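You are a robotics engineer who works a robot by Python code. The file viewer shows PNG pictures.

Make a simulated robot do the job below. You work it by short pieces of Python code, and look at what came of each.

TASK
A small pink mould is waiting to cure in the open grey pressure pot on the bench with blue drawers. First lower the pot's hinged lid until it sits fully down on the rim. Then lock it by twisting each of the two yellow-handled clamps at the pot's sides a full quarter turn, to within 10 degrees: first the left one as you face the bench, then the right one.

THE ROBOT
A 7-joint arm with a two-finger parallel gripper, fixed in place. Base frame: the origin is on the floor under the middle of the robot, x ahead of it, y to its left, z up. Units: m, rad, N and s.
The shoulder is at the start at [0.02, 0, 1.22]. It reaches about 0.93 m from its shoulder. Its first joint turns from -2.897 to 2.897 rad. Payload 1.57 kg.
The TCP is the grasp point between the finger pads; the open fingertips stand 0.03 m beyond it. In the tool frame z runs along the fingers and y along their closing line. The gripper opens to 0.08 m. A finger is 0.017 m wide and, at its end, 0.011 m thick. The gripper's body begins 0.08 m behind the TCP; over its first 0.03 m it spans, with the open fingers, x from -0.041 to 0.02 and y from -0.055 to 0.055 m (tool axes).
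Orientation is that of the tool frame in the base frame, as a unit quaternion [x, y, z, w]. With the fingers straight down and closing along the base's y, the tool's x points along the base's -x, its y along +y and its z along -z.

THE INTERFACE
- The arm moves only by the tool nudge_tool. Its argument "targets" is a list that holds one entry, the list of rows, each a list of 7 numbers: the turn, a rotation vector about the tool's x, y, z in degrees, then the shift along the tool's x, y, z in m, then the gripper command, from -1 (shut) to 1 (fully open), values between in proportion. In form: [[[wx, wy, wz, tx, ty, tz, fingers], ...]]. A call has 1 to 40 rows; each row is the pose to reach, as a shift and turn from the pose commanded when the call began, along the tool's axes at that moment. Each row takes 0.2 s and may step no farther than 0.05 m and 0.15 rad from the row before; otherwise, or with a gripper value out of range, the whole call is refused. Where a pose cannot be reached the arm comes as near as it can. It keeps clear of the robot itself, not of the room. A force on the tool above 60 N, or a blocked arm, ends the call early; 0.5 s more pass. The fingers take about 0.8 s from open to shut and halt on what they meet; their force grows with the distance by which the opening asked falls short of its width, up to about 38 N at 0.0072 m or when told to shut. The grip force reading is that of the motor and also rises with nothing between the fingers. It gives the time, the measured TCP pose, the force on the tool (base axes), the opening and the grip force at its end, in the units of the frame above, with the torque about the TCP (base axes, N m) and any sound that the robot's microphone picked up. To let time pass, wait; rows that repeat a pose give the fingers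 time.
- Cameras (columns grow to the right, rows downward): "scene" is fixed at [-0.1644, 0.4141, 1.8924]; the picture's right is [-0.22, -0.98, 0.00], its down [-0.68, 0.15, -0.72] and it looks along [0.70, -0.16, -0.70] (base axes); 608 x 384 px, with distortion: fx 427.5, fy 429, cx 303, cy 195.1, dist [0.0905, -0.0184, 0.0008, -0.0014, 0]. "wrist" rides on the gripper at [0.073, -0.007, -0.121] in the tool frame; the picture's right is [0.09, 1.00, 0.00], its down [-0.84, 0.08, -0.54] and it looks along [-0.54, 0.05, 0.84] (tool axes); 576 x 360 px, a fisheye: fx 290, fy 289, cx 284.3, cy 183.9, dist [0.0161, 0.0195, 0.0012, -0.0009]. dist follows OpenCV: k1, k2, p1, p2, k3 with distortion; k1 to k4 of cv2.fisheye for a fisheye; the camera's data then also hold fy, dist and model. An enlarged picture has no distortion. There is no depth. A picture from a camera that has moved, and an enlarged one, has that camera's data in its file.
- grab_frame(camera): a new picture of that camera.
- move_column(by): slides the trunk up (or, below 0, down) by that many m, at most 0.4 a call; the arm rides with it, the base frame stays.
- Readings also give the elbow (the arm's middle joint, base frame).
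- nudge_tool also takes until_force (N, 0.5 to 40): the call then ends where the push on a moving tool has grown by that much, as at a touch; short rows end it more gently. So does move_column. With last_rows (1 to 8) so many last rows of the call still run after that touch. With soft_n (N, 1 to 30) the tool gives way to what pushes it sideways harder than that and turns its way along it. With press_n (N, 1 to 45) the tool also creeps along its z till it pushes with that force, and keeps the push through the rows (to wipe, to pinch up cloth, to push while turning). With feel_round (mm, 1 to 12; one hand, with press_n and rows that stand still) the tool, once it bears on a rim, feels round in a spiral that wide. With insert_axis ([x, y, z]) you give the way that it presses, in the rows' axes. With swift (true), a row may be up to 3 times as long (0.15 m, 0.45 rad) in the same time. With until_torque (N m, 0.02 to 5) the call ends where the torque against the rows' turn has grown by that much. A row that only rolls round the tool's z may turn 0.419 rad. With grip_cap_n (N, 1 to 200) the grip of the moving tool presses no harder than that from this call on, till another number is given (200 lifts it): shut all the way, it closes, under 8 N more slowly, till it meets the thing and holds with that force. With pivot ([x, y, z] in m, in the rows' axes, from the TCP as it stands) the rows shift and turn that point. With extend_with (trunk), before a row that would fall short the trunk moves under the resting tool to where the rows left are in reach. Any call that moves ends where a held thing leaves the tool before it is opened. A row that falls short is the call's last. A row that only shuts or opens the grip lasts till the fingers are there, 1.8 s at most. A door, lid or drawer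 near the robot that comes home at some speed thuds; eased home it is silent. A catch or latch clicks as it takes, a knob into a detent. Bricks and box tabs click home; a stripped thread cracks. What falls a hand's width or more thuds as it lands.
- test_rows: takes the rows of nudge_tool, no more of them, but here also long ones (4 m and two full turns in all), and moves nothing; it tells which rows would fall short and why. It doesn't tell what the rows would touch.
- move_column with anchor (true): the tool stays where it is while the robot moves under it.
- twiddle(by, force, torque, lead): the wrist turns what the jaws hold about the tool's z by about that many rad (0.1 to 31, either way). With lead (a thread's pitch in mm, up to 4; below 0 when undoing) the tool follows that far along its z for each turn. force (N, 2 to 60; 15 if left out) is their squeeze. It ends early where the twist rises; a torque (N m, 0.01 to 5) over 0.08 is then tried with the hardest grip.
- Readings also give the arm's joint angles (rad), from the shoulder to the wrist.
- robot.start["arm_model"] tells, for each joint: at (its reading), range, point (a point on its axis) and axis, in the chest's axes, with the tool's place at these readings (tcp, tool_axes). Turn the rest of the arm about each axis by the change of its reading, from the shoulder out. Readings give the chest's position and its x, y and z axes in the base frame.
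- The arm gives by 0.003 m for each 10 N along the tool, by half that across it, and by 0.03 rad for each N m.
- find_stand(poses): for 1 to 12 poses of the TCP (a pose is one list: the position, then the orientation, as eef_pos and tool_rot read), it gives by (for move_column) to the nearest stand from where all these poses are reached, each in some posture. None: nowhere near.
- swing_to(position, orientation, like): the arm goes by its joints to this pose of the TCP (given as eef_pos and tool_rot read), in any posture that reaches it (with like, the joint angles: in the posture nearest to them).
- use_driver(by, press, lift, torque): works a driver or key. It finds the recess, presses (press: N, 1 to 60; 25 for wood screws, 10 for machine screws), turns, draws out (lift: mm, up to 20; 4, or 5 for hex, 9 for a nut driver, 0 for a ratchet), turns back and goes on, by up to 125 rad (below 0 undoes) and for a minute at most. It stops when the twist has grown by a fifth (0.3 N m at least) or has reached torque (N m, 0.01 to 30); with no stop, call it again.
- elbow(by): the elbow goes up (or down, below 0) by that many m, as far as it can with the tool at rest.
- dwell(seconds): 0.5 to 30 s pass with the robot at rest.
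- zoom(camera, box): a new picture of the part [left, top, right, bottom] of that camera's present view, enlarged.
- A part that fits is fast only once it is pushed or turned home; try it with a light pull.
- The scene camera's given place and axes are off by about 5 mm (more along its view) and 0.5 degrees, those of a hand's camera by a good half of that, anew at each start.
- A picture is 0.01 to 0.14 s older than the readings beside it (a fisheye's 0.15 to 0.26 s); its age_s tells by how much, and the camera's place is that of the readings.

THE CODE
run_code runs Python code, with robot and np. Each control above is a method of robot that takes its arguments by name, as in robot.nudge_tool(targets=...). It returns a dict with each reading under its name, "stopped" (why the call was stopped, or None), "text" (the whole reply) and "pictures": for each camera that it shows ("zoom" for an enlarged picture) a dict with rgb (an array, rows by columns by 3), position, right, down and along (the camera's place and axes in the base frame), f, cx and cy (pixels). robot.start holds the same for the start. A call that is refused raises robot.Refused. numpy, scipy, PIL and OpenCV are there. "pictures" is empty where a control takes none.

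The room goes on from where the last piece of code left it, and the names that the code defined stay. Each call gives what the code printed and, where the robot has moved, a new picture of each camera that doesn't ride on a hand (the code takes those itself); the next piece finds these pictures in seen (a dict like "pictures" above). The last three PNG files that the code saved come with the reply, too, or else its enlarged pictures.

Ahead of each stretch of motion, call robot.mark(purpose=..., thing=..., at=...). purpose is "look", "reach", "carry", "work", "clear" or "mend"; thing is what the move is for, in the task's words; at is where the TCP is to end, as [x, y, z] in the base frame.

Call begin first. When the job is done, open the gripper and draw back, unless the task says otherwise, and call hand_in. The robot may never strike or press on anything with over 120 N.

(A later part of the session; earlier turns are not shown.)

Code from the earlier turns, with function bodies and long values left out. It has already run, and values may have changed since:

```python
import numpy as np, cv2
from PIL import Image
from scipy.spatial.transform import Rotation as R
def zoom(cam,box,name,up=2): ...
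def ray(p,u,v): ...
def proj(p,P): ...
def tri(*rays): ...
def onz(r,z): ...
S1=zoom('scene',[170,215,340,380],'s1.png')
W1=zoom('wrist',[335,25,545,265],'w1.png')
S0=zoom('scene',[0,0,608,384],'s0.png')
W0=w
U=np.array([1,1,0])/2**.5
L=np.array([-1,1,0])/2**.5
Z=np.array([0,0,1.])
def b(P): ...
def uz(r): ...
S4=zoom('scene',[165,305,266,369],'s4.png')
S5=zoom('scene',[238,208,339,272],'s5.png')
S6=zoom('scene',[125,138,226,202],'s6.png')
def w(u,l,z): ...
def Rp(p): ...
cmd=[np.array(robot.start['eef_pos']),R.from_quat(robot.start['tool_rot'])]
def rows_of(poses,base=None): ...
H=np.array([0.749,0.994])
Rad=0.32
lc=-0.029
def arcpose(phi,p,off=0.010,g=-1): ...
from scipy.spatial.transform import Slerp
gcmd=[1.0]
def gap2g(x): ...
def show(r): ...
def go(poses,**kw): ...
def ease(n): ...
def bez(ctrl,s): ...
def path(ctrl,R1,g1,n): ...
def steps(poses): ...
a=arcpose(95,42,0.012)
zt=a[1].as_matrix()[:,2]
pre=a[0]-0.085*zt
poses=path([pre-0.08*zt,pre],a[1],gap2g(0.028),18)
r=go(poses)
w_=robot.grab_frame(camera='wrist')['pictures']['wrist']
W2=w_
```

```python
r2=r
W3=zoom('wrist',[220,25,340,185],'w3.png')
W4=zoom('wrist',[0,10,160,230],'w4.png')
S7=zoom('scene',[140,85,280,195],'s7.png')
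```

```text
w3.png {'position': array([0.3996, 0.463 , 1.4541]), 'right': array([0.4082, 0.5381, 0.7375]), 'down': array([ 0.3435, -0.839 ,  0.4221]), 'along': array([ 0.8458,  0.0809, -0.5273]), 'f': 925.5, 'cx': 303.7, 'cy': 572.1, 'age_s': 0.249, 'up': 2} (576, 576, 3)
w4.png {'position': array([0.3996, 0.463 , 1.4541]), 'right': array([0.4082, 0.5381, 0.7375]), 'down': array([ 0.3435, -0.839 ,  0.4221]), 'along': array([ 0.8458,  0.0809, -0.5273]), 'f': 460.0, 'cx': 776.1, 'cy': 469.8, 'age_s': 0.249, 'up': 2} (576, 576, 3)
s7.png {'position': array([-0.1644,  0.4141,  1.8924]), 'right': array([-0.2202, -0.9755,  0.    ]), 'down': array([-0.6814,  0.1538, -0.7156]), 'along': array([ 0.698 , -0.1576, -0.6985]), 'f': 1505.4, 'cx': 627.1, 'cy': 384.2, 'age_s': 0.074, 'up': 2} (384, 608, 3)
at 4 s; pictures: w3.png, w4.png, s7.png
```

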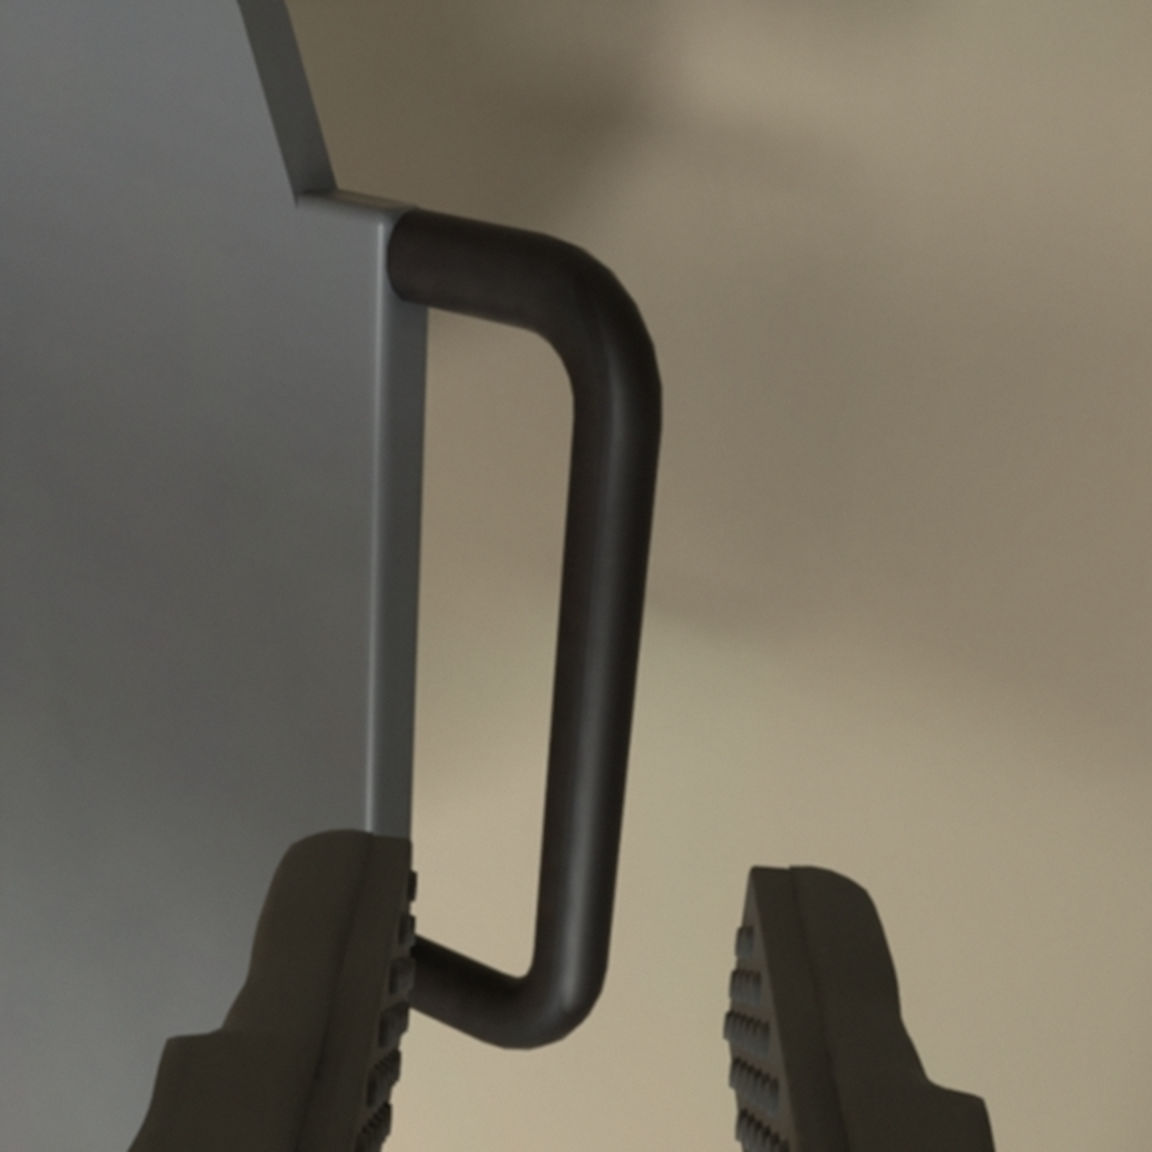

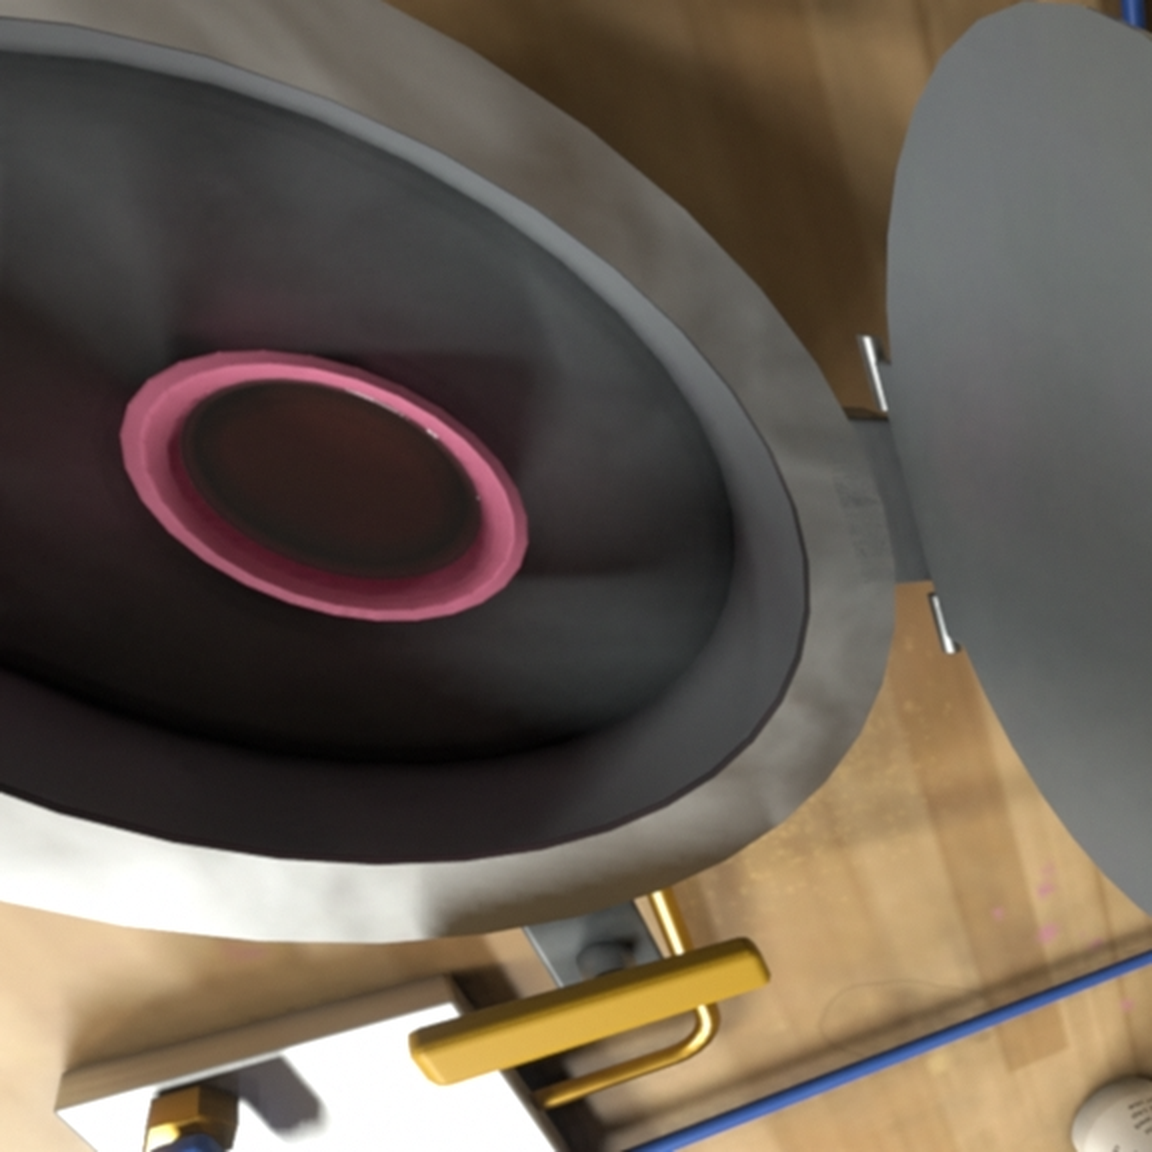

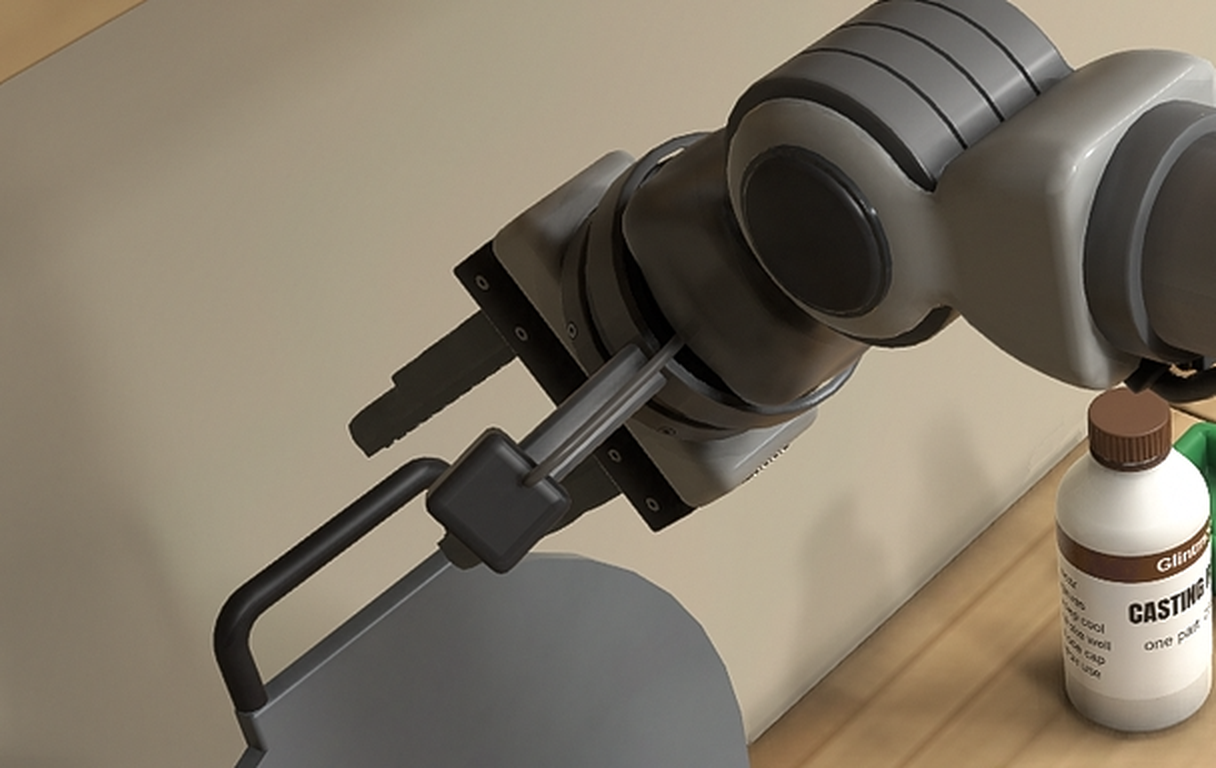

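```python
from scipy.optimize import least_squares
def adj(p,x):
    wr = np.linalg.norm(np.array(p['position'])-np.array(S1['position']))>1e-3
    e = x[6:12] if wr else x[:6]
    M=np.stack([p['right'],p['down'],p['along']],1)
    M2=M@R.from_rotvec(e[3:]).as_matrix()
    q=dict(p); q['position']=np.array(p['position'])+M@e[:3]; q['right'],q['down'],q['along']=M2.T
    return q
T2=(np.array(r2['eef_pos']),R.from_quat(r2['tool_rot']))
obs={
'pinL':[(S1,302,286),(W1,493,665),(W4,866,338)],
'pinR':[(S1,443,144),(W1,347,750),(W4,950,652)],
'pinLi':[(S1,333,256),(W1,462,682),(W4,886,409)],
'pinRi':[(S1,416,173),(W1,375,734),(W4,935,594)],
'tabL':[(S6,436,655),(W1,808,935),(W3,298,203)],
'tabLc':[(S6,415,596),(W3,381,224)],
'legL':[(S6,408,574),(W1,820,960),(W3,410,256)],
'tabR':[(S6,828,341),(W1,603,1027)],
'legR':[(S6,773,290),(W1,630,1043)],
'clR_back':[(S5,441,257),(W4,759,961)],
'clR_front':[(S5,783,423),(W4,428,1062)],
'clL_front':[(S4,690,461),(W1,577,349)],
'clL_back':[(S4,305,217),(W1,624,470)],
'sp1':[(S5,262,108),(W4,1048,934)],'sp2':[(S5,283,208),(W4,998,913)],'sp3':[(S5,176,176),(W4,1045,888)],
'blk1':[(S1,874,226),(W4,449,1001),(W0,675,271)],
'blk2':[(S1,1019,294),(W4,58,1111),(W0,633,222)],
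'bolt':[(S4,1158,622),(W1,336,340)],
'boxFL':[(S1,772,668),(W1,306,272)],
'redtip':[(S0,731,450),(W0,542,321),(W2,66,582)],
}
scr=[((W2,258,619),(S7,652,505)),((W2,388,639),(S7,614,455)),((W2,734,653),(S7,521,334)),((W2,853,644),(S7,482,283))]
def dres(o,X,x):
    q=adj(o[0],x); c,d=ray(q,o[1],o[2]); v=X-c; v=v/np.linalg.norm(v)
    sig=np.hypot(1.5/(2*o[0]['f']),0.0008)
    return np.cross(v,d)/sig
def solve(obs,extra=None):
    keys=list(obs)
    x0=np.r_[np.zeros(12),[0.02,0.045,-0.085,0.026,-0.08],[0.006,0.03],np.concatenate([tri(*[ray(*a) for a in obs[k]])[0] for k in keys])]
    def f(x):
        res=[x[:3]/np.array([.004,.004,.007]),x[3:6]/np.radians(.4),x[6:9]/.0025,x[9:12]/np.radians(.25),[(x[12]-0.02)/0.003,(x[17]-0.0075)/0.0015,(x[18]-0.03)/0.001]]
        X={k:x[19+3*i:22+3*i] for i,k in enumerate(keys)}
        for k in keys:
            for o in obs[k]: res.append(dres(o,X[k],x))
        sp=[[x[12],-x[13],x[14]],[x[12],-x[15],x[16]],[x[12],x[15],x[16]],[x[12],x[13],x[14]]]
        for s_,oo in zip(sp,scr):
            for o in oo: res.append(dres(o,T2[0]+T2[1].apply(s_),x)/2)
        for sg,o in [(-1,(W3,410,840)),(1,(W3,752,868))]:
            res.append(dres(o,T2[0]+T2[1].apply([x[17],sg*0.0145,x[18]]),x)/3)
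        res.append([(X['pinL'][2]-X['pinR'][2])/0.0005,(X['clL_front'][2]+X['clL_back'][2]-X['clR_front'][2]-X['clR_back'][2])/0.002])
        return np.concatenate(res)
    s=least_squares(f,x0,loss='soft_l1',x_scale=0.003)
    x=s.x; X={k:x[19+3*i:22+3*i] for i,k in enumerate(keys)}
    print('cost',s.cost,'scene',x[:3],np.degrees(x[3:6]),'wrist',x[6:9],np.degrees(x[9:12]),x[12:19])
    for k in keys: print(k,b(X[k]),[round(float(np.linalg.norm(dres(o,X[k],x))),1) for o in obs[k]])
    return x,X
xc,X=solve(obs)
# bar axis: intersect planes from each view
def plane(p,a_,b_):
    q=adj(p,xc); o,d1=ray(q,*a_); _,d2=ray(q,*b_); n=np.cross(d1,d2); n/=np.linalg.norm(n); return n,n@o
pl=[plane(W3,(614,450),(574,930)),plane(S6,(440,366),(660,204)),plane(W1,(720,1075),(830,1029))]
for l in (-0.06,-0.029,0.0):
    A=np.array([p[0] for p in pl]+[L]);bb=np.array([p[1] for p in pl]+[l])
    s=np.linalg.lstsq(A,bb,rcond=None)[0]; print('bar',b(s),A@s-bb, 'tool',T2[1].inv().apply(s-T2[0]))
```

```text
cost 12.857031196406659 scene [ 0.0022 -0.0014 -0.0009] [-0.0792  0.1071  0.16  ] wrist [ 0.0022 -0.0013 -0.0003] [-0.0925  0.1044  0.4942] [ 0.019   0.0335 -0.0907  0.0185 -0.0906  0.0071  0.0296]
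pinL [0.7434 0.0268 1.0041] [0.7, 0.4, 0.4]
pinR [ 0.743  -0.0863  1.0041] [0.3, 0.3, 0.3]
pinLi [0.7435 0.0041 1.0034] [0.2, 0.2, 0.1]
pinRi [ 0.7436 -0.063   1.0029] [0.3, 0.6, 0.1]
tabL [0.7653 0.0187 1.2731] [0.8, 0.6, 0.3]
tabLc [0.7672 0.018  1.285 ] [0.3, 0.1]
legL [0.7722 0.0145 1.2845] [0.2, 1.2, 0.2]
tabR [ 0.7645 -0.0795  1.2735] [0.8, 1.1]
legR [ 0.7705 -0.0748  1.2854] [0.1, 0.2]
clR_back [ 0.6389 -0.1882  1.03  ] [1.2, 1.0]
clR_front [ 0.5488 -0.1872  1.0323] [1.0, 0.8]
clL_front [0.5508 0.1286 1.0312] [0.5, 1.1]
clL_back [0.6407 0.1291 1.0308] [0.3, 0.6]
sp1 [ 0.7942 -0.3159  0.874 ] [0.3, 0.3]
sp2 [ 0.7685 -0.2898  0.8735] [0.0, 0.0]
sp3 [ 0.7992 -0.2831  0.8738] [0.4, 0.4]
blk1 [ 0.5462 -0.2316  0.9031] [1.0, 0.6, 0.9]
blk2 [ 0.4491 -0.2316  0.9067] [0.1, 0.4, 1.0]
bolt [0.5102 0.0615 0.8948] [0.2, 0.3]
boxFL [0.4367 0.0483 0.9486] [0.9, 1.1]
redtip [ 0.4718 -0.4081  0.9432] [0.6, 0.9, 1.1]
bar [ 0.7752 -0.06    1.3149] [ 0.0002 -0.0002  0.      0.    ] tool [-0.032   0.0014  0.0945]
bar [ 0.7775 -0.029   1.3131] [ 0. -0.  0.  0.] tool [-0.001   0.0017  0.0974]
bar [ 0.7797 -0.      1.3114] [-0.0001  0.0001 -0.     -0.    ] tool [0.028  0.0019 0.1001]
at 4 s; pictures: none, as the robot has not moved
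```

```python
def overlay(p,lines,name,crop=None,sc=1):
    q=adj(p,xc); up=p.get('up',1)
    im=cv2.resize(p['rgb'],None,fx=up*sc,fy=up*sc,interpolation=cv2.INTER_CUBIC)
    q['up']=up*sc
    for ln in lines:
        uv=proj(q,np.array(ln))
        cv2.polylines(im,[np.round(uv*16).astype(np.int32)],False,(0,255,0),1,cv2.LINE_AA,4)
    if crop: im=im[crop[1]*sc:crop[3]*sc,crop[0]*sc:crop[2]*sc]
    if name: Image.fromarray(im).save(name)
    return im
bar=np.array([0.774,1.3165])
lines=[[w(0.7713,0.0145,1.285),w(bar[0],0.0145,bar[1]),w(bar[0],-0.0748,bar[1]),w(0.7713,-0.0748,1.285)],[w(0.7433,0.04,1.004),w(0.7433,-0.1,1.004)]]
# rim fit
rimo=[(S1,322,380),(S1,600,138),(S1,851,330),(S1,560,580),(S4,940,437),(S4,378,88),(S5,240,431),(S5,650,575),(W4,895,600),(W4,380,942),(W4,590,130),(W4,800,812),(W1,542,490),(W1,300,732),(W1,400,348),(W1,133,600)]
def fr(y):
    return [np.linalg.norm(b(onz(ray(adj(o[0],xc),o[1],o[2]),y[2]))[:2]-y[:2])-y[3] for o in rimo]
s=least_squares(fr,[0.595,-0.03,1.0,0.13],loss='soft_l1',f_scale=0.001); print(s.x,s.fun)
rim=s.x
lines.append([w(rim[0]+rim[3]*np.cos(t),rim[1]+rim[3]*np.sin(t),rim[2]) for t in np.linspace(0,2*np.pi,90)])
a1=overlay(W1,lines,None,(580,900,900,1120),2)
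a2=overlay(S6,lines,None,(300,130,940,570),1)
a3=overlay(W3,lines,None,(300,180,740,1100),1)
Image.fromarray(np.vstack([np.hstack([a1,a2]),np.pad(np.rot90(a3),((0,0),(0,360),(0,0)))])).save('o.png')
overlay(S1,lines,'o2.png');
```

```text
[ 0.5996 -0.0296  0.9953  0.1363] [ 0.     -0.0009 -0.     -0.0041  0.0007  0.0007 -0.0005  0.0006 -0.0004
  0.0008  0.0004  0.0014  0.     -0.0005 -0.0004 -0.0003]
at 4 s; pictures: o.png, o2.png
```

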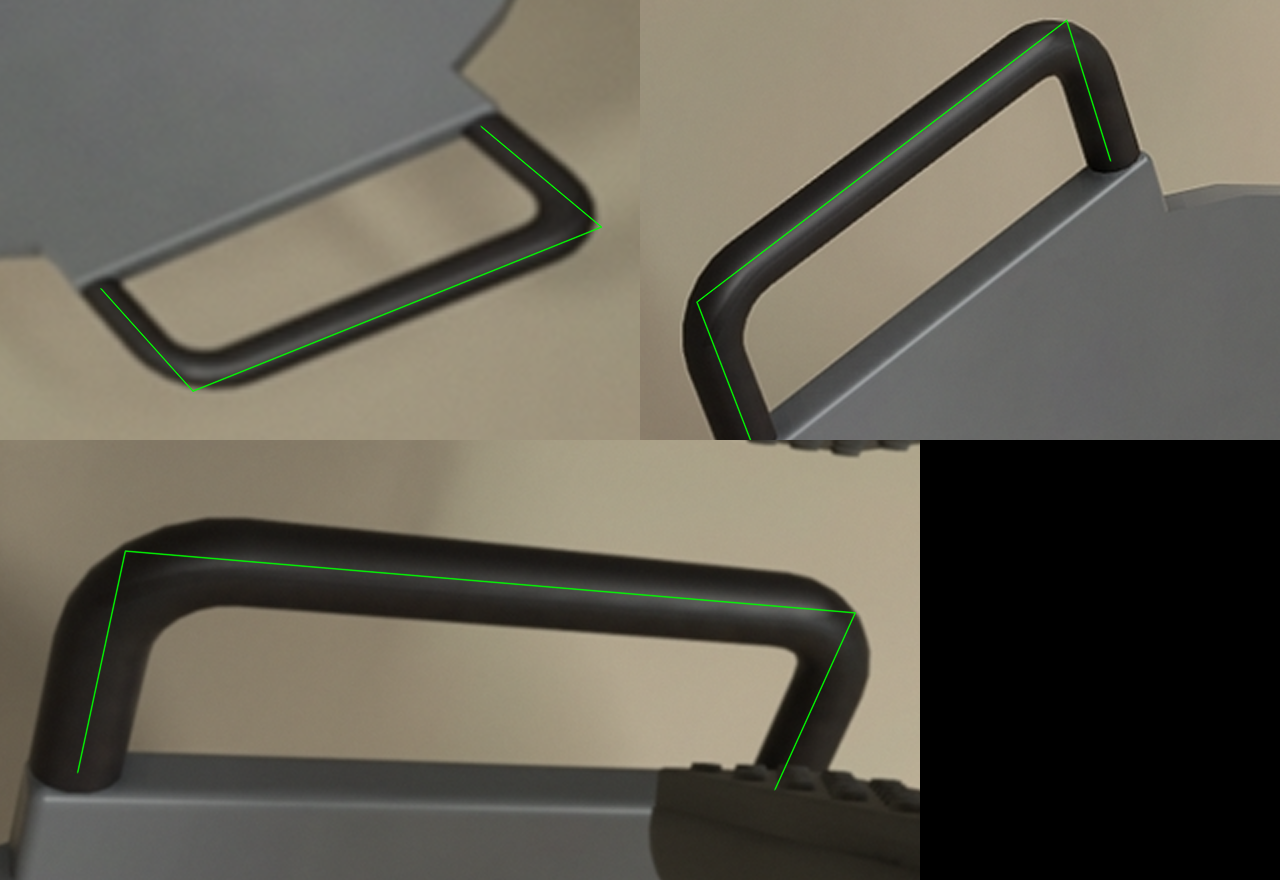

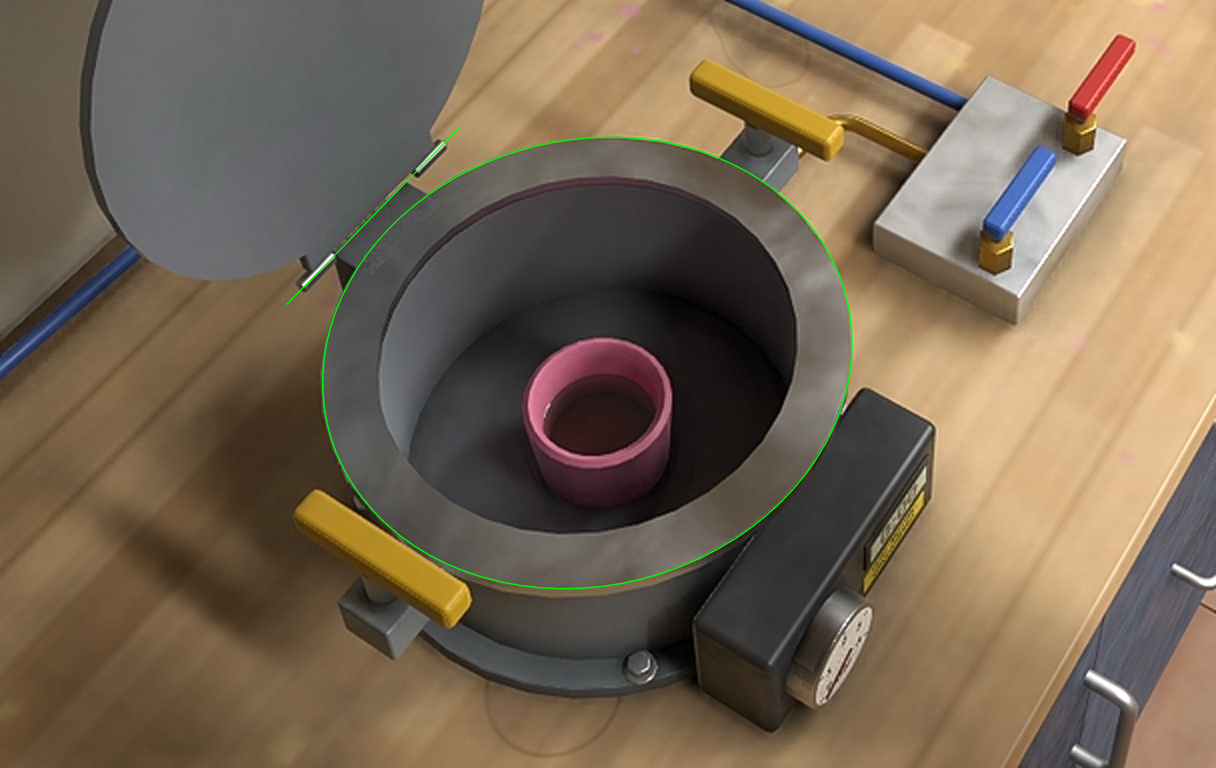

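```python
H=np.array([0.7433,1.0037]); bar=np.array([0.7745,1.3155]); lc=-0.030
Rad=np.linalg.norm(bar-H); phi0=np.degrees(np.arctan2(bar[1]-H[1],H[0]-bar[0])); print(Rad,phi0)
a=arcpose(phi0,42,0.012)
robot.mark(purpose='reach',thing="the pot's hinged lid (handle)",at=a[0].tolist())
poses=path([a[0]],a[1],gcmd[0],6)
poses+=[(a[0],a[1],gcmd[0]),(a[0],a[1],-1)]
r=go(poses,grip_cap_n=18)
W5=zoom('wrist',[200,60,360,260],'w5.png',up=1)
S8=zoom('scene',[130,110,240,200],'s8.png')
```

```text
0.31335711257285975 95.71423188889277
stopped None t 7.4 pos [0.5636, 0.5188, 1.3229] ulz [ 0.7654 -0.0317  1.3229] rot [0.352, 0.843, 0.376, 0.156] 
 F(ulz) [ 1.9092 -0.9192  2.3   ] T(ulz) [ 0.0707 -0.0141 -0.16  ] gap 0.0096 gf 17.9 q [-0.738, 0.639, 0.035, 1.077, -0.005, 0.59, 1.552] elbow [0.1972, 0.164, 1.4885] chest [-0.0001, -0.0, 1.2203] {}
w5.png {'position': array([0.4438, 0.5047, 1.3999]), 'right': array([0.4107, 0.5335, 0.7394]), 'down': array([ 0.3401, -0.842 ,  0.4186]), 'along': array([ 0.8459,  0.0795, -0.5274]), 'f': 772.9, 'cx': 300.9, 'cy': 361.7, 'age_s': 0.242, 'up': 1} (576, 576, 3)
s8.png {'position': array([-0.1644,  0.4141,  1.8924]), 'right': array([-0.2202, -0.9755,  0.    ]), 'down': array([-0.6814,  0.1538, -0.7156]), 'along': array([ 0.698 , -0.1576, -0.6985]), 'f': 1839.3, 'cx': 805.1, 'cy': 362.9, 'age_s': 0.068, 'up': 2} (384, 608, 3)
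at 7 s; pictures: scene, w5.png, s8.png
```

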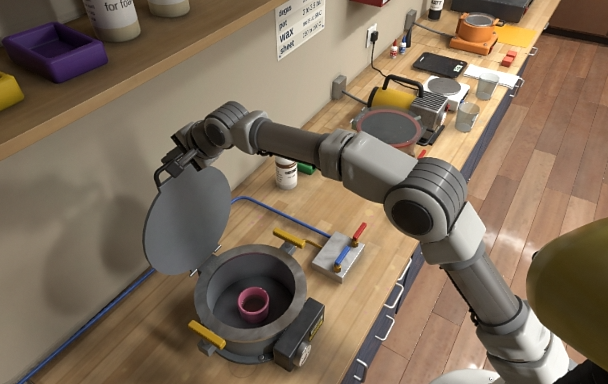

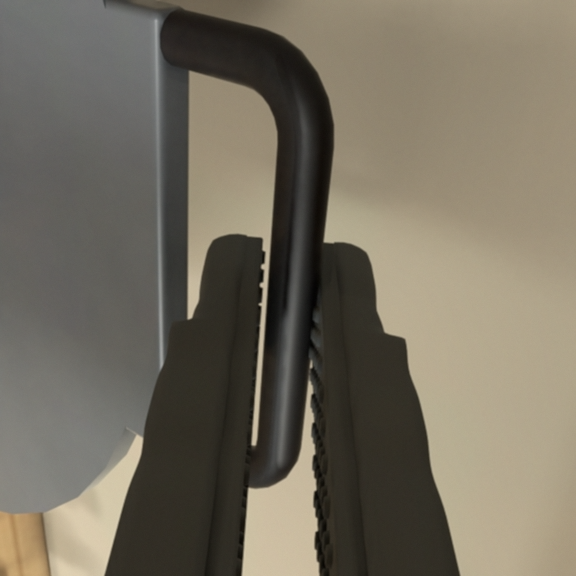

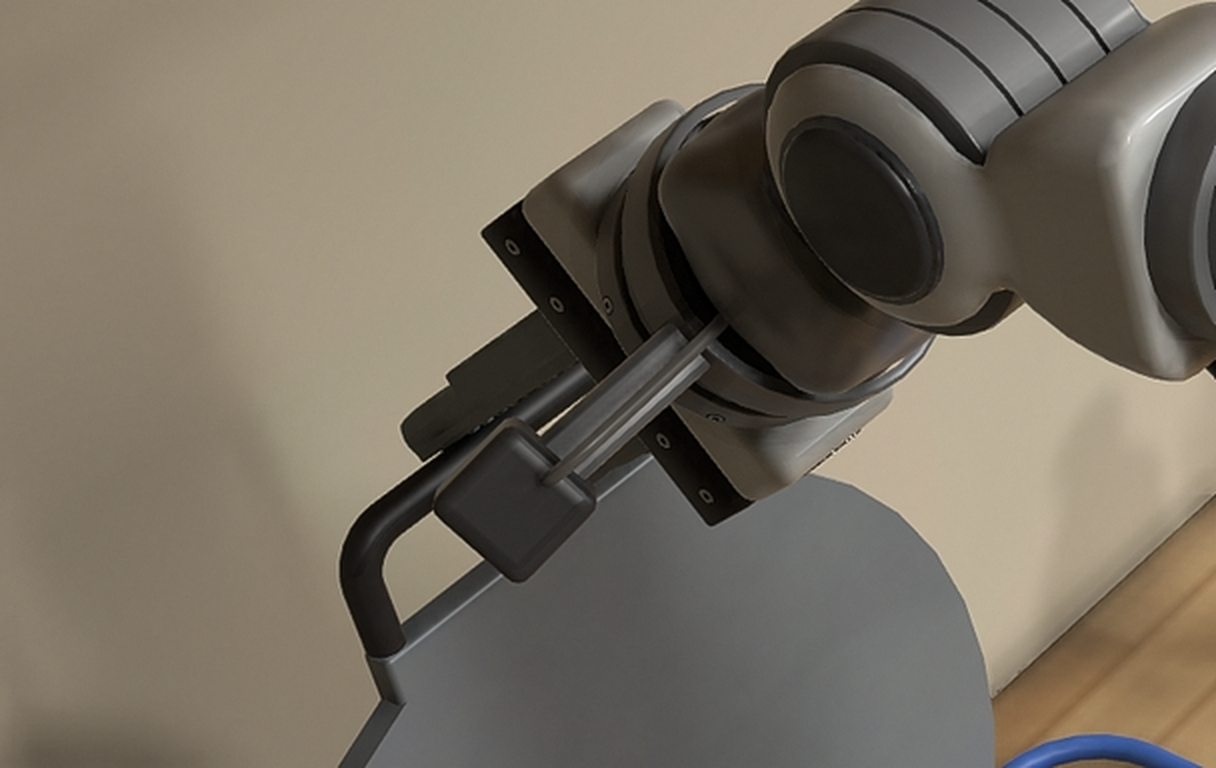

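```python
pf=lambda ph: 42+(62-42)*(phi0-ph)/phi0
print(robot.test_rows(targets=[rows_of([arcpose(ph,pf(ph),0.012) for ph in np.linspace(phi0,-1,20)])])['text'])
robot.mark(purpose='work',thing="the pot's hinged lid",at=arcpose(0,62,0.012)[0].tolist())
poses=[arcpose(ph,pf(ph),0.012) for ph in phi0+(40-phi0)*ease(18)]
print(steps(poses))
r=go(poses)
W6=zoom('wrist',[200,60,360,260],'w6.png',up=1)
```

```text
every row is in reach
(np.float64(0.026253295251614947), 0.017641569769092397)
stopped None t 11.3 pos [0.3723, 0.3284, 1.2153] ulz [ 0.4955 -0.031   1.2153] rot [0.363, 0.876, 0.291, 0.123] 
 F(ulz) [ 1.7678 -3.4648  3.8   ] T(ulz) [-0.0636 -0.1485  0.01  ] gap 0.0096 gf 17.5 q [-0.688, 0.063, 0.056, 2.168, 0.061, 0.269, 1.475] elbow [0.0618, 0.0387, 1.5749] chest [0.0, -0.0001, 1.2203] {}
w6.png {'position': array([0.2641, 0.3257, 1.3085]), 'right': array([0.496 , 0.6306, 0.5969]), 'down': array([ 0.4036, -0.7761,  0.4846]), 'along': array([ 0.7688,  0.0006, -0.6394]), 'f': 772.9, 'cx': 300.9, 'cy': 361.7, 'age_s': 0.242, 'up': 1} (576, 576, 3)
at 11 s; pictures: scene, w6.png
```

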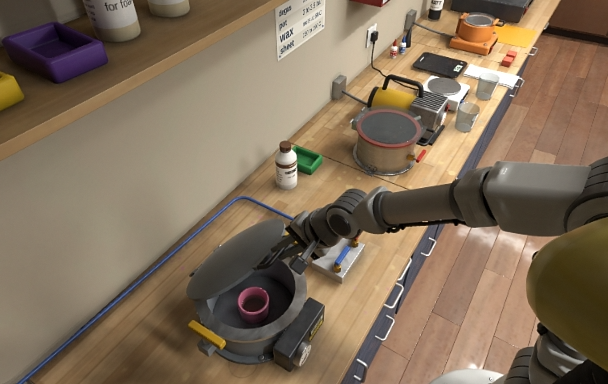

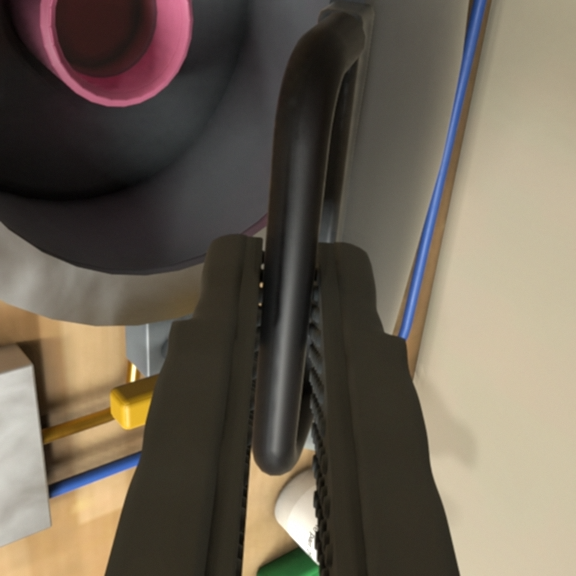

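```python
p40=pf(40)
pg=lambda ph: p40+(78-p40)*min(1,(40-ph)/37)
robot.mark(purpose='work',thing="the pot's hinged lid",at=arcpose(0,78,0.012)[0].tolist())
poses=[arcpose(ph,pg(ph),0.012) for ph in 40+(3-40)*ease(13)]
print(steps(poses),robot.test_rows(targets=[rows_of(poses)])['text'])
r=go(poses)
if r['stopped'] is None and np.linalg.norm(r['force'])<14:
    poses=[arcpose(ph,78,0.012) for ph in [2.3,1.6,1.0,0.6,0.3,0,-0.3,-0.6,-0.9,-1.2,-1.5,-1.8,-2.1]]
    r=go(poses,until_force=7); print(r['text'])
W7=zoom('wrist',[200,60,360,260],'w7.png',up=1)
S9=zoom('scene',[170,215,340,380],'s9.png')
```

```text
(np.float64(0.023949266509377624), 0.05124388281189488) every row is in reach
stopped None t 14.3 pos [0.324, 0.2825, 1.0323] ulz [ 0.4289 -0.0293  1.0323] rot [0.378, 0.92, 0.098, 0.046] 
 F(ulz) [ 6.364  -1.1314  2.    ] T(ulz) [-0.2404 -0.2546  0.24  ] gap 0.0096 gf 18.3 q [-0.745, 0.414, 0.002, 2.239, -0.003, 0.271, 1.531] elbow [0.1513, 0.1158, 1.5356] chest [0.0001, 0.0004, 1.2203] {}
stopped stopped in row 4: the force on the tool changed by as much as was asked; the commanded pose now lies on the row's line, as far along as the tool got t 15.6 pos [0.3251, 0.2817, 1.0258] ulz [ 0.4291 -0.0307  1.0258] rot [0.376, 0.92, 0.098, 0.045] 
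 F(ulz) [ 5.5154 -0.4243  1.3   ] T(ulz) [-0.0849 -0.1697  0.09  ] gap 0.0096 gf 18.2 q [-0.742, 0.428, 0.003, 2.239, -0.002, 0.257, 1.522] elbow [0.1543, 0.1214, 1.5307] chest [0.0, 0.0003, 1.2202] {}
time: 15.6
eef_pos: [0.3251, 0.2817, 1.0258]
tool_rot: [0.376, 0.92, 0.098, 0.045]
force: [4.2, 3.6, 1.3]
torque: [0.06, -0.18, 0.09]
finger_gap: 0.0096
grip_force: 18.2
joint angles: [-0.742, 0.428, 0.003, 2.239, -0.002, 0.257, 1.522]
elbow: [0.1543, 0.1214, 1.5307]
joints allow a turn about the tool's z of: [2.618, -5.585]
trunk travel left (down, up): [-0.4, 0.08]
chest position: [0.0, 0.0003, 1.2202]
chest axes: [[1.0, 0.0, -0.0003], [0.0, 1.0, -0.0002], [0.0003, 0.0002, 1.0]]
stopped in row 4: the force on the tool changed by as much as was asked; the commanded pose now lies on the row's line, as far along as the tool got
w7.png {'position': array([0.2482, 0.3095, 1.1426]), 'right': array([0.6131, 0.7607, 0.2134]), 'down': array([ 0.5649, -0.6109,  0.5546]), 'along': array([ 0.5522, -0.2195, -0.8042]), 'f': 772.9, 'cx': 300.9, 'cy': 361.7, 'age_s': 0.225, 'up': 1} (576, 576, 3)
s9.png {'position': array([-0.1644,  0.4141,  1.8924]), 'right': array([-0.2202, -0.9755,  0.    ]), 'down': array([-0.6814,  0.1538, -0.7156]), 'along': array([ 0.698 , -0.1576, -0.6985]), 'f': 1016.3, 'cx': 416.5, 'cy': -46.7, 'age_s': 0.084, 'up': 2} (384, 608, 3)
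at 16 s; pictures: scene, w7.png, s9.png
```

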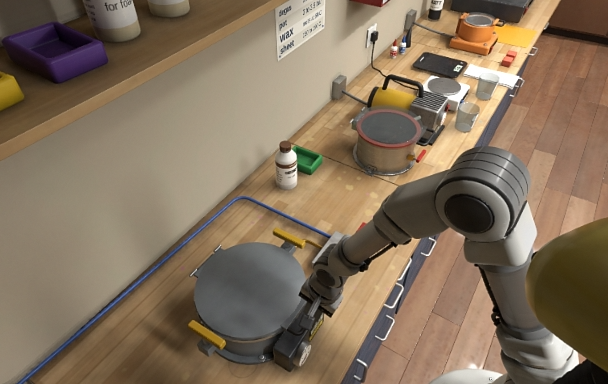

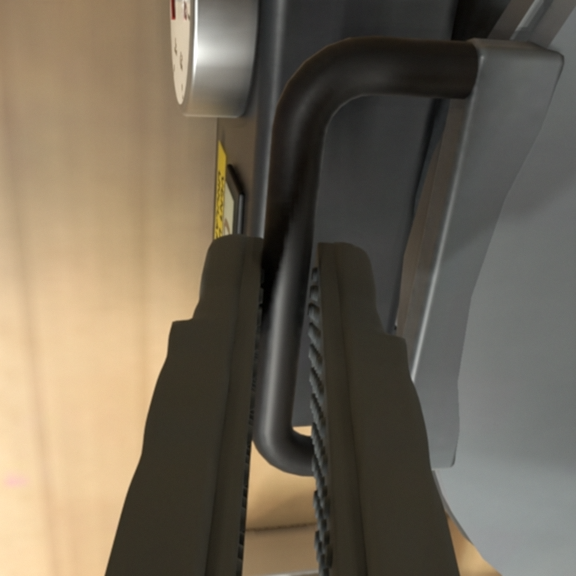

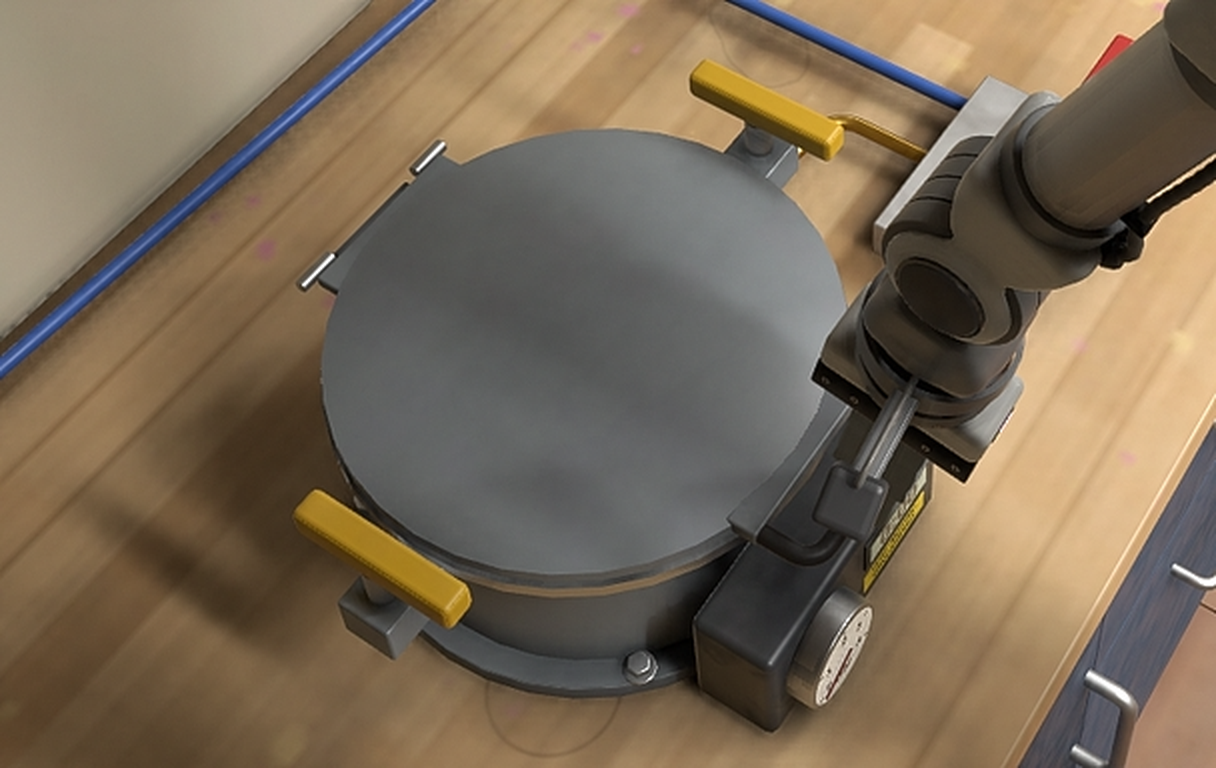

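```python
S10=zoom('scene',[205,305,306,369],'s10.png')
W8=zoom('wrist',[280,0,440,160],'w8.png')
q=adj(W7,xc)
# bar position in hand from the left corner of the handle / tab corner
for nm,o in {'tabcorner':[(W7,478,45),(S9,752,532)],'tabnotch':[(W7,563,54),(S9,728,518)]}.items():
    Pp,e=tri(*[ray(adj(a[0],xc),a[1],a[2]) for a in o]); print(nm,b(Pp),e)
```

```text
s10.png {'position': array([-0.1644,  0.4141,  1.8924]), 'right': array([-0.2202, -0.9755,  0.    ]), 'down': array([-0.6814,  0.1538, -0.7156]), 'along': array([ 0.698 , -0.1576, -0.6985]), 'f': 2601.6, 'cx': 589.3, 'cy': -657.0, 'age_s': 0.084, 'up': 2} (384, 608, 3)
w8.png {'position': array([0.2482, 0.3095, 1.1426]), 'right': array([0.6131, 0.7607, 0.2134]), 'down': array([ 0.5649, -0.6109,  0.5546]), 'along': array([ 0.5522, -0.2195, -0.8042]), 'f': 788.0, 'cx': 24.1, 'cy': 641.0, 'age_s': 0.225, 'up': 2} (576, 576, 3)
tabcorner [0.4655 0.0181 1.0017] [0.0005732348979495683, 0.0005732348979497633]
tabnotch [0.4785 0.0196 1.0076] [0.0009028316889661817, 0.0009028316889660681]
at 16 s; pictures: s10.png, w8.png
```

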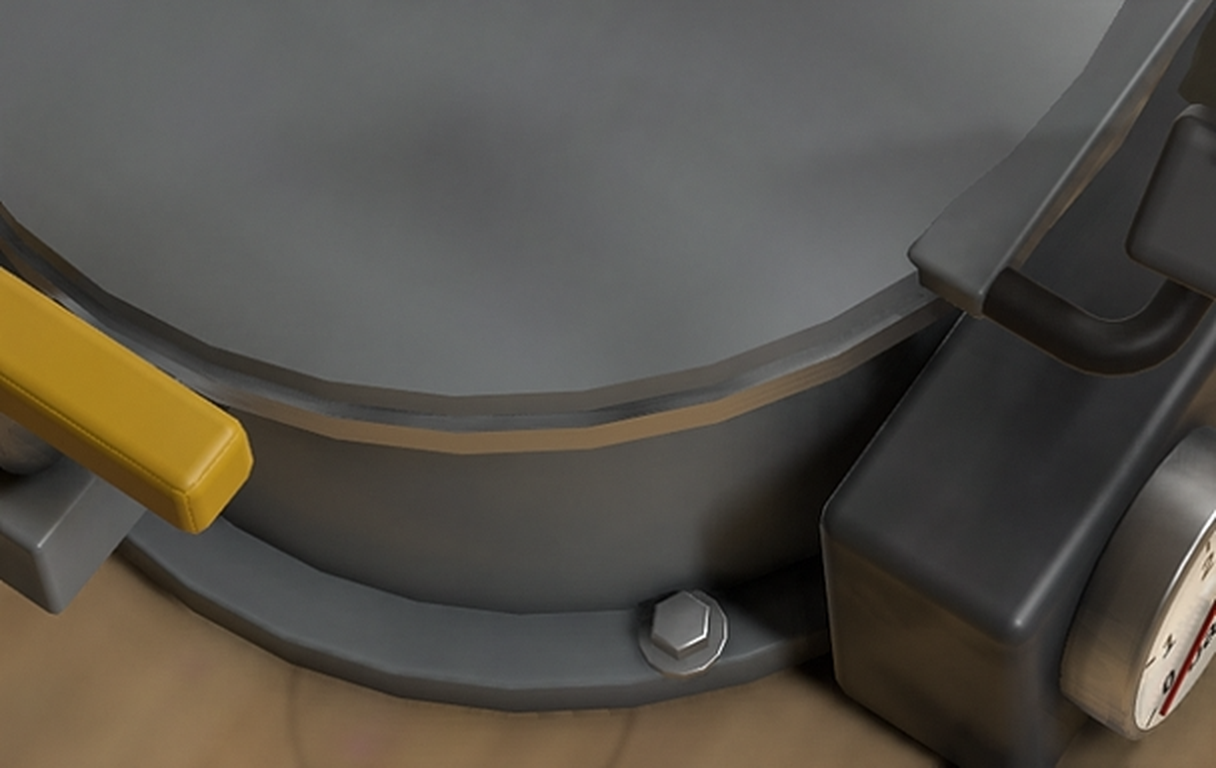

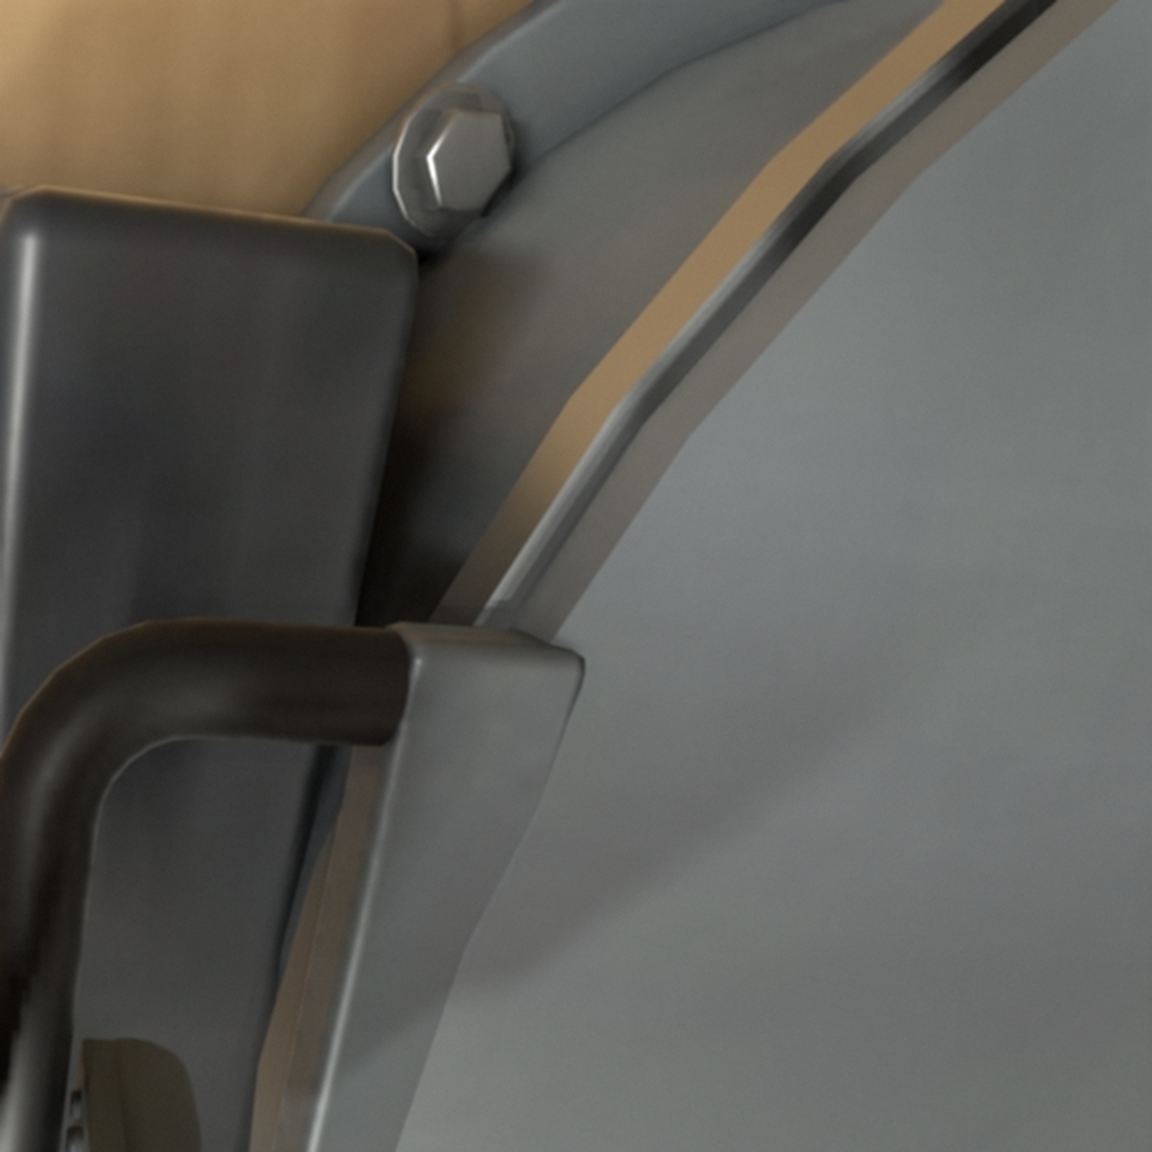

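```python
robot.mark(purpose='work',thing="the pot's hinged lid",at=(cmd[0]-0.003*Z).tolist())
p0=cmd[0].copy();R0=cmd[1]
r=go([(p0-d*Z,R0,-1) for d in (0.001,0.002,0.003,0.003,0.003)])
S11=zoom('scene',[205,305,306,369],'s11.png')
d=np.abs(S11['rgb'].astype(float)-S10['rgb']).mean(2)
Image.fromarray(np.clip(d*8,0,255).astype(np.uint8)).save('d.png')
```

```text
stopped None t 16.6 pos [0.3251, 0.2816, 1.0258] ulz [ 0.429  -0.0308  1.0258] rot [0.376, 0.92, 0.1, 0.045] 
 F(ulz) [5.4447 1.0607 8.7   ] T(ulz) [-0.0849 -0.1414  0.23  ] gap 0.0095 gf 17.9 q [-0.735, 0.429, 0.01, 2.243, 0.003, 0.25, 1.517] elbow [0.155, 0.122, 1.5329] chest [-0.0003, 0.0002, 1.2204] {}
s11.png {'position': array([-0.1644,  0.4141,  1.8924]), 'right': array([-0.2202, -0.9755,  0.    ]), 'down': array([-0.6814,  0.1538, -0.7156]), 'along': array([ 0.698 , -0.1576, -0.6985]), 'f': 2601.6, 'cx': 589.3, 'cy': -657.0, 'age_s': 0.068, 'up': 2} (384, 608, 3)
at 17 s; pictures: scene, s11.png, d.png
```

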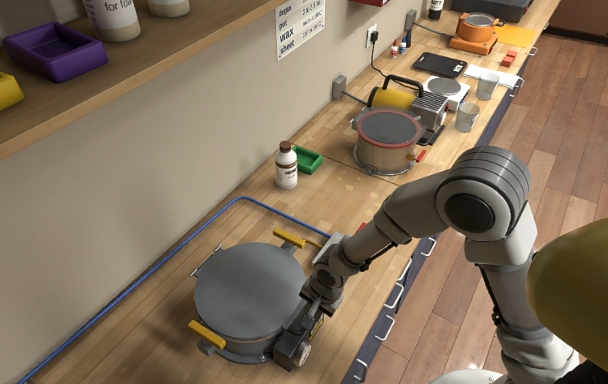

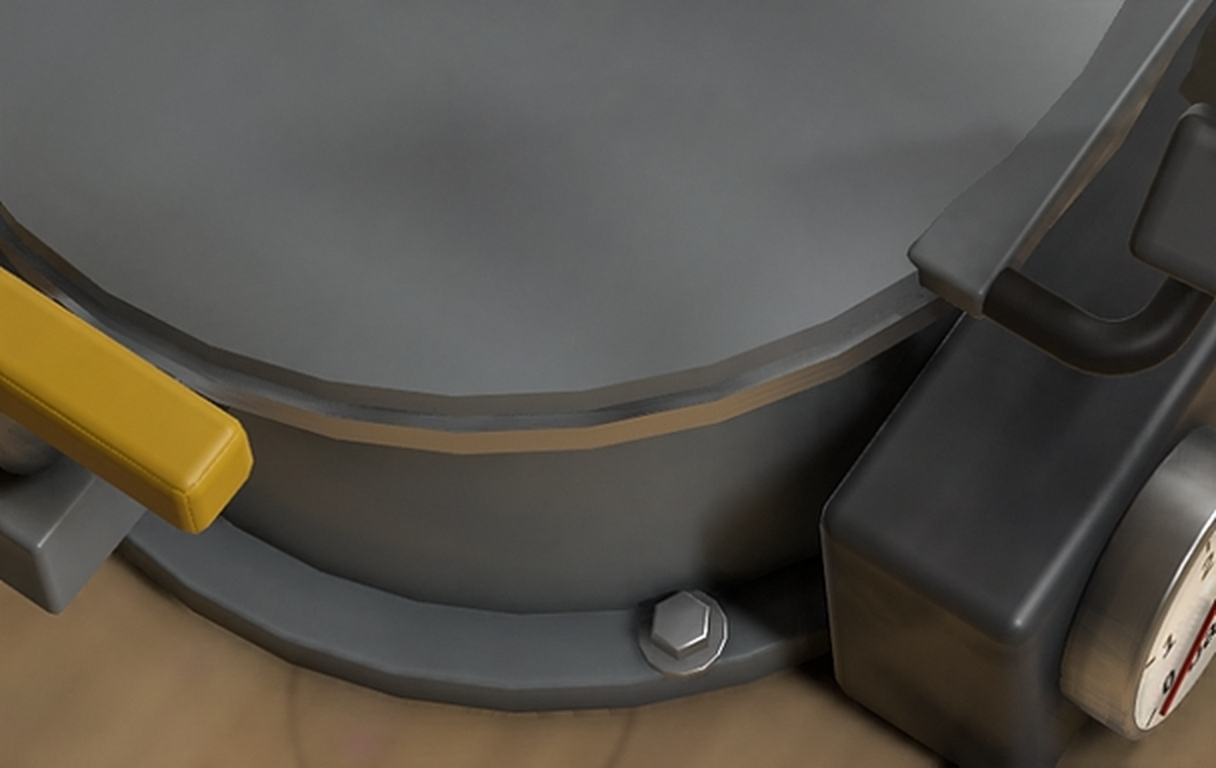

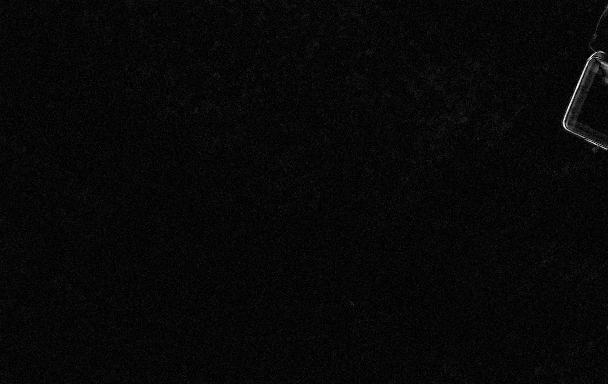

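```python
def Rdown(ang):  # x = -U turned clockwise (seen from above) by ang
    R0=R.from_matrix(np.stack([-U,L,-Z],1)); return R0*R.from_rotvec([0,0,np.radians(ang)])
p0=cmd[0].copy();R0=cmd[1]; zt=R0.as_matrix()[:,2]
robot.mark(purpose='clear',thing="the pot's hinged lid",at=(p0-0.025*zt).tolist())
g=gap2g(0.026)
r=go([(p0+0.002*Z,R0,-1),(p0+0.003*Z,R0,g),(p0+0.003*Z,R0,g),(p0-0.012*zt,R0,g),(p0-0.028*zt,R0,g)],grip_cap_n=200)
cL=w(0.597,0.129,1.042)
robot.mark(purpose='reach',thing="left yellow-handled clamp",at=cL.tolist())
poses=path([cmd[0]+0.06*Z,cL+0.08*Z,cL+0.05*Z],Rdown(0),gap2g(0.045),17)
print(steps(poses),robot.test_rows(targets=[rows_of(poses)])['text'])
r=go(poses); r3=r
W9=zoom('wrist',[180,60,390,270],'w9.png')
w_=robot.grab_frame(camera='wrist')['pictures']['wrist']; w_['up']=2; W10=w_
Image.fromarray(w_['rgb']).resize((1152,720),Image.LANCZOS).save('w10.png')
```

```text
stopped None t 18.2 pos [0.318, 0.275, 1.0504] ulz [ 0.4193 -0.0304  1.0504] rot [0.381, 0.919, 0.095, 0.041] 
 F(ulz) [-0.4243  0.     -0.6   ] T(ulz) [ 0.     -0.0141  0.    ] gap 0.0259 gf 0.1 q [-0.737, 0.354, 0.007, 2.251, 0.01, 0.326, 1.518] elbow [0.1372, 0.1063, 1.545] chest [-0.0003, 0.0001, 1.2203] {}
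(np.float64(0.032779643167297555), 0.14514774437343306) every row is in reach
stopped None t 22.1 pos [0.3313, 0.5117, 1.0918] ulz [0.5961 0.1276 1.0918] rot [-0.379, 0.925, 0.002, -0.005] 
 F(ulz) [-1.3435  0.3536 -0.2   ] T(ulz) [-0.0071  0.0071 -0.03  ] gap 0.045 gf 0.1 q [-0.808, 0.834, 0.375, 1.251, -0.295, 1.115, 0.422] elbow [0.21, 0.2177, 1.4376] chest [-0.0002, 0.0001, 1.2203] {}
w9.png {'position': array([0.2842, 0.4552, 1.214 ]), 'right': array([-0.7639,  0.6453,  0.008 ]), 'down': array([0.5479, 0.6419, 0.5364]), 'along': array([ 0.341 ,  0.4142, -0.8439]), 'f': 716.6, 'cx': 285.7, 'cy': 343.7, 'age_s': 0.242, 'up': 2} (576, 576, 3)
at 22 s; pictures: scene, w9.png, w10.png
```

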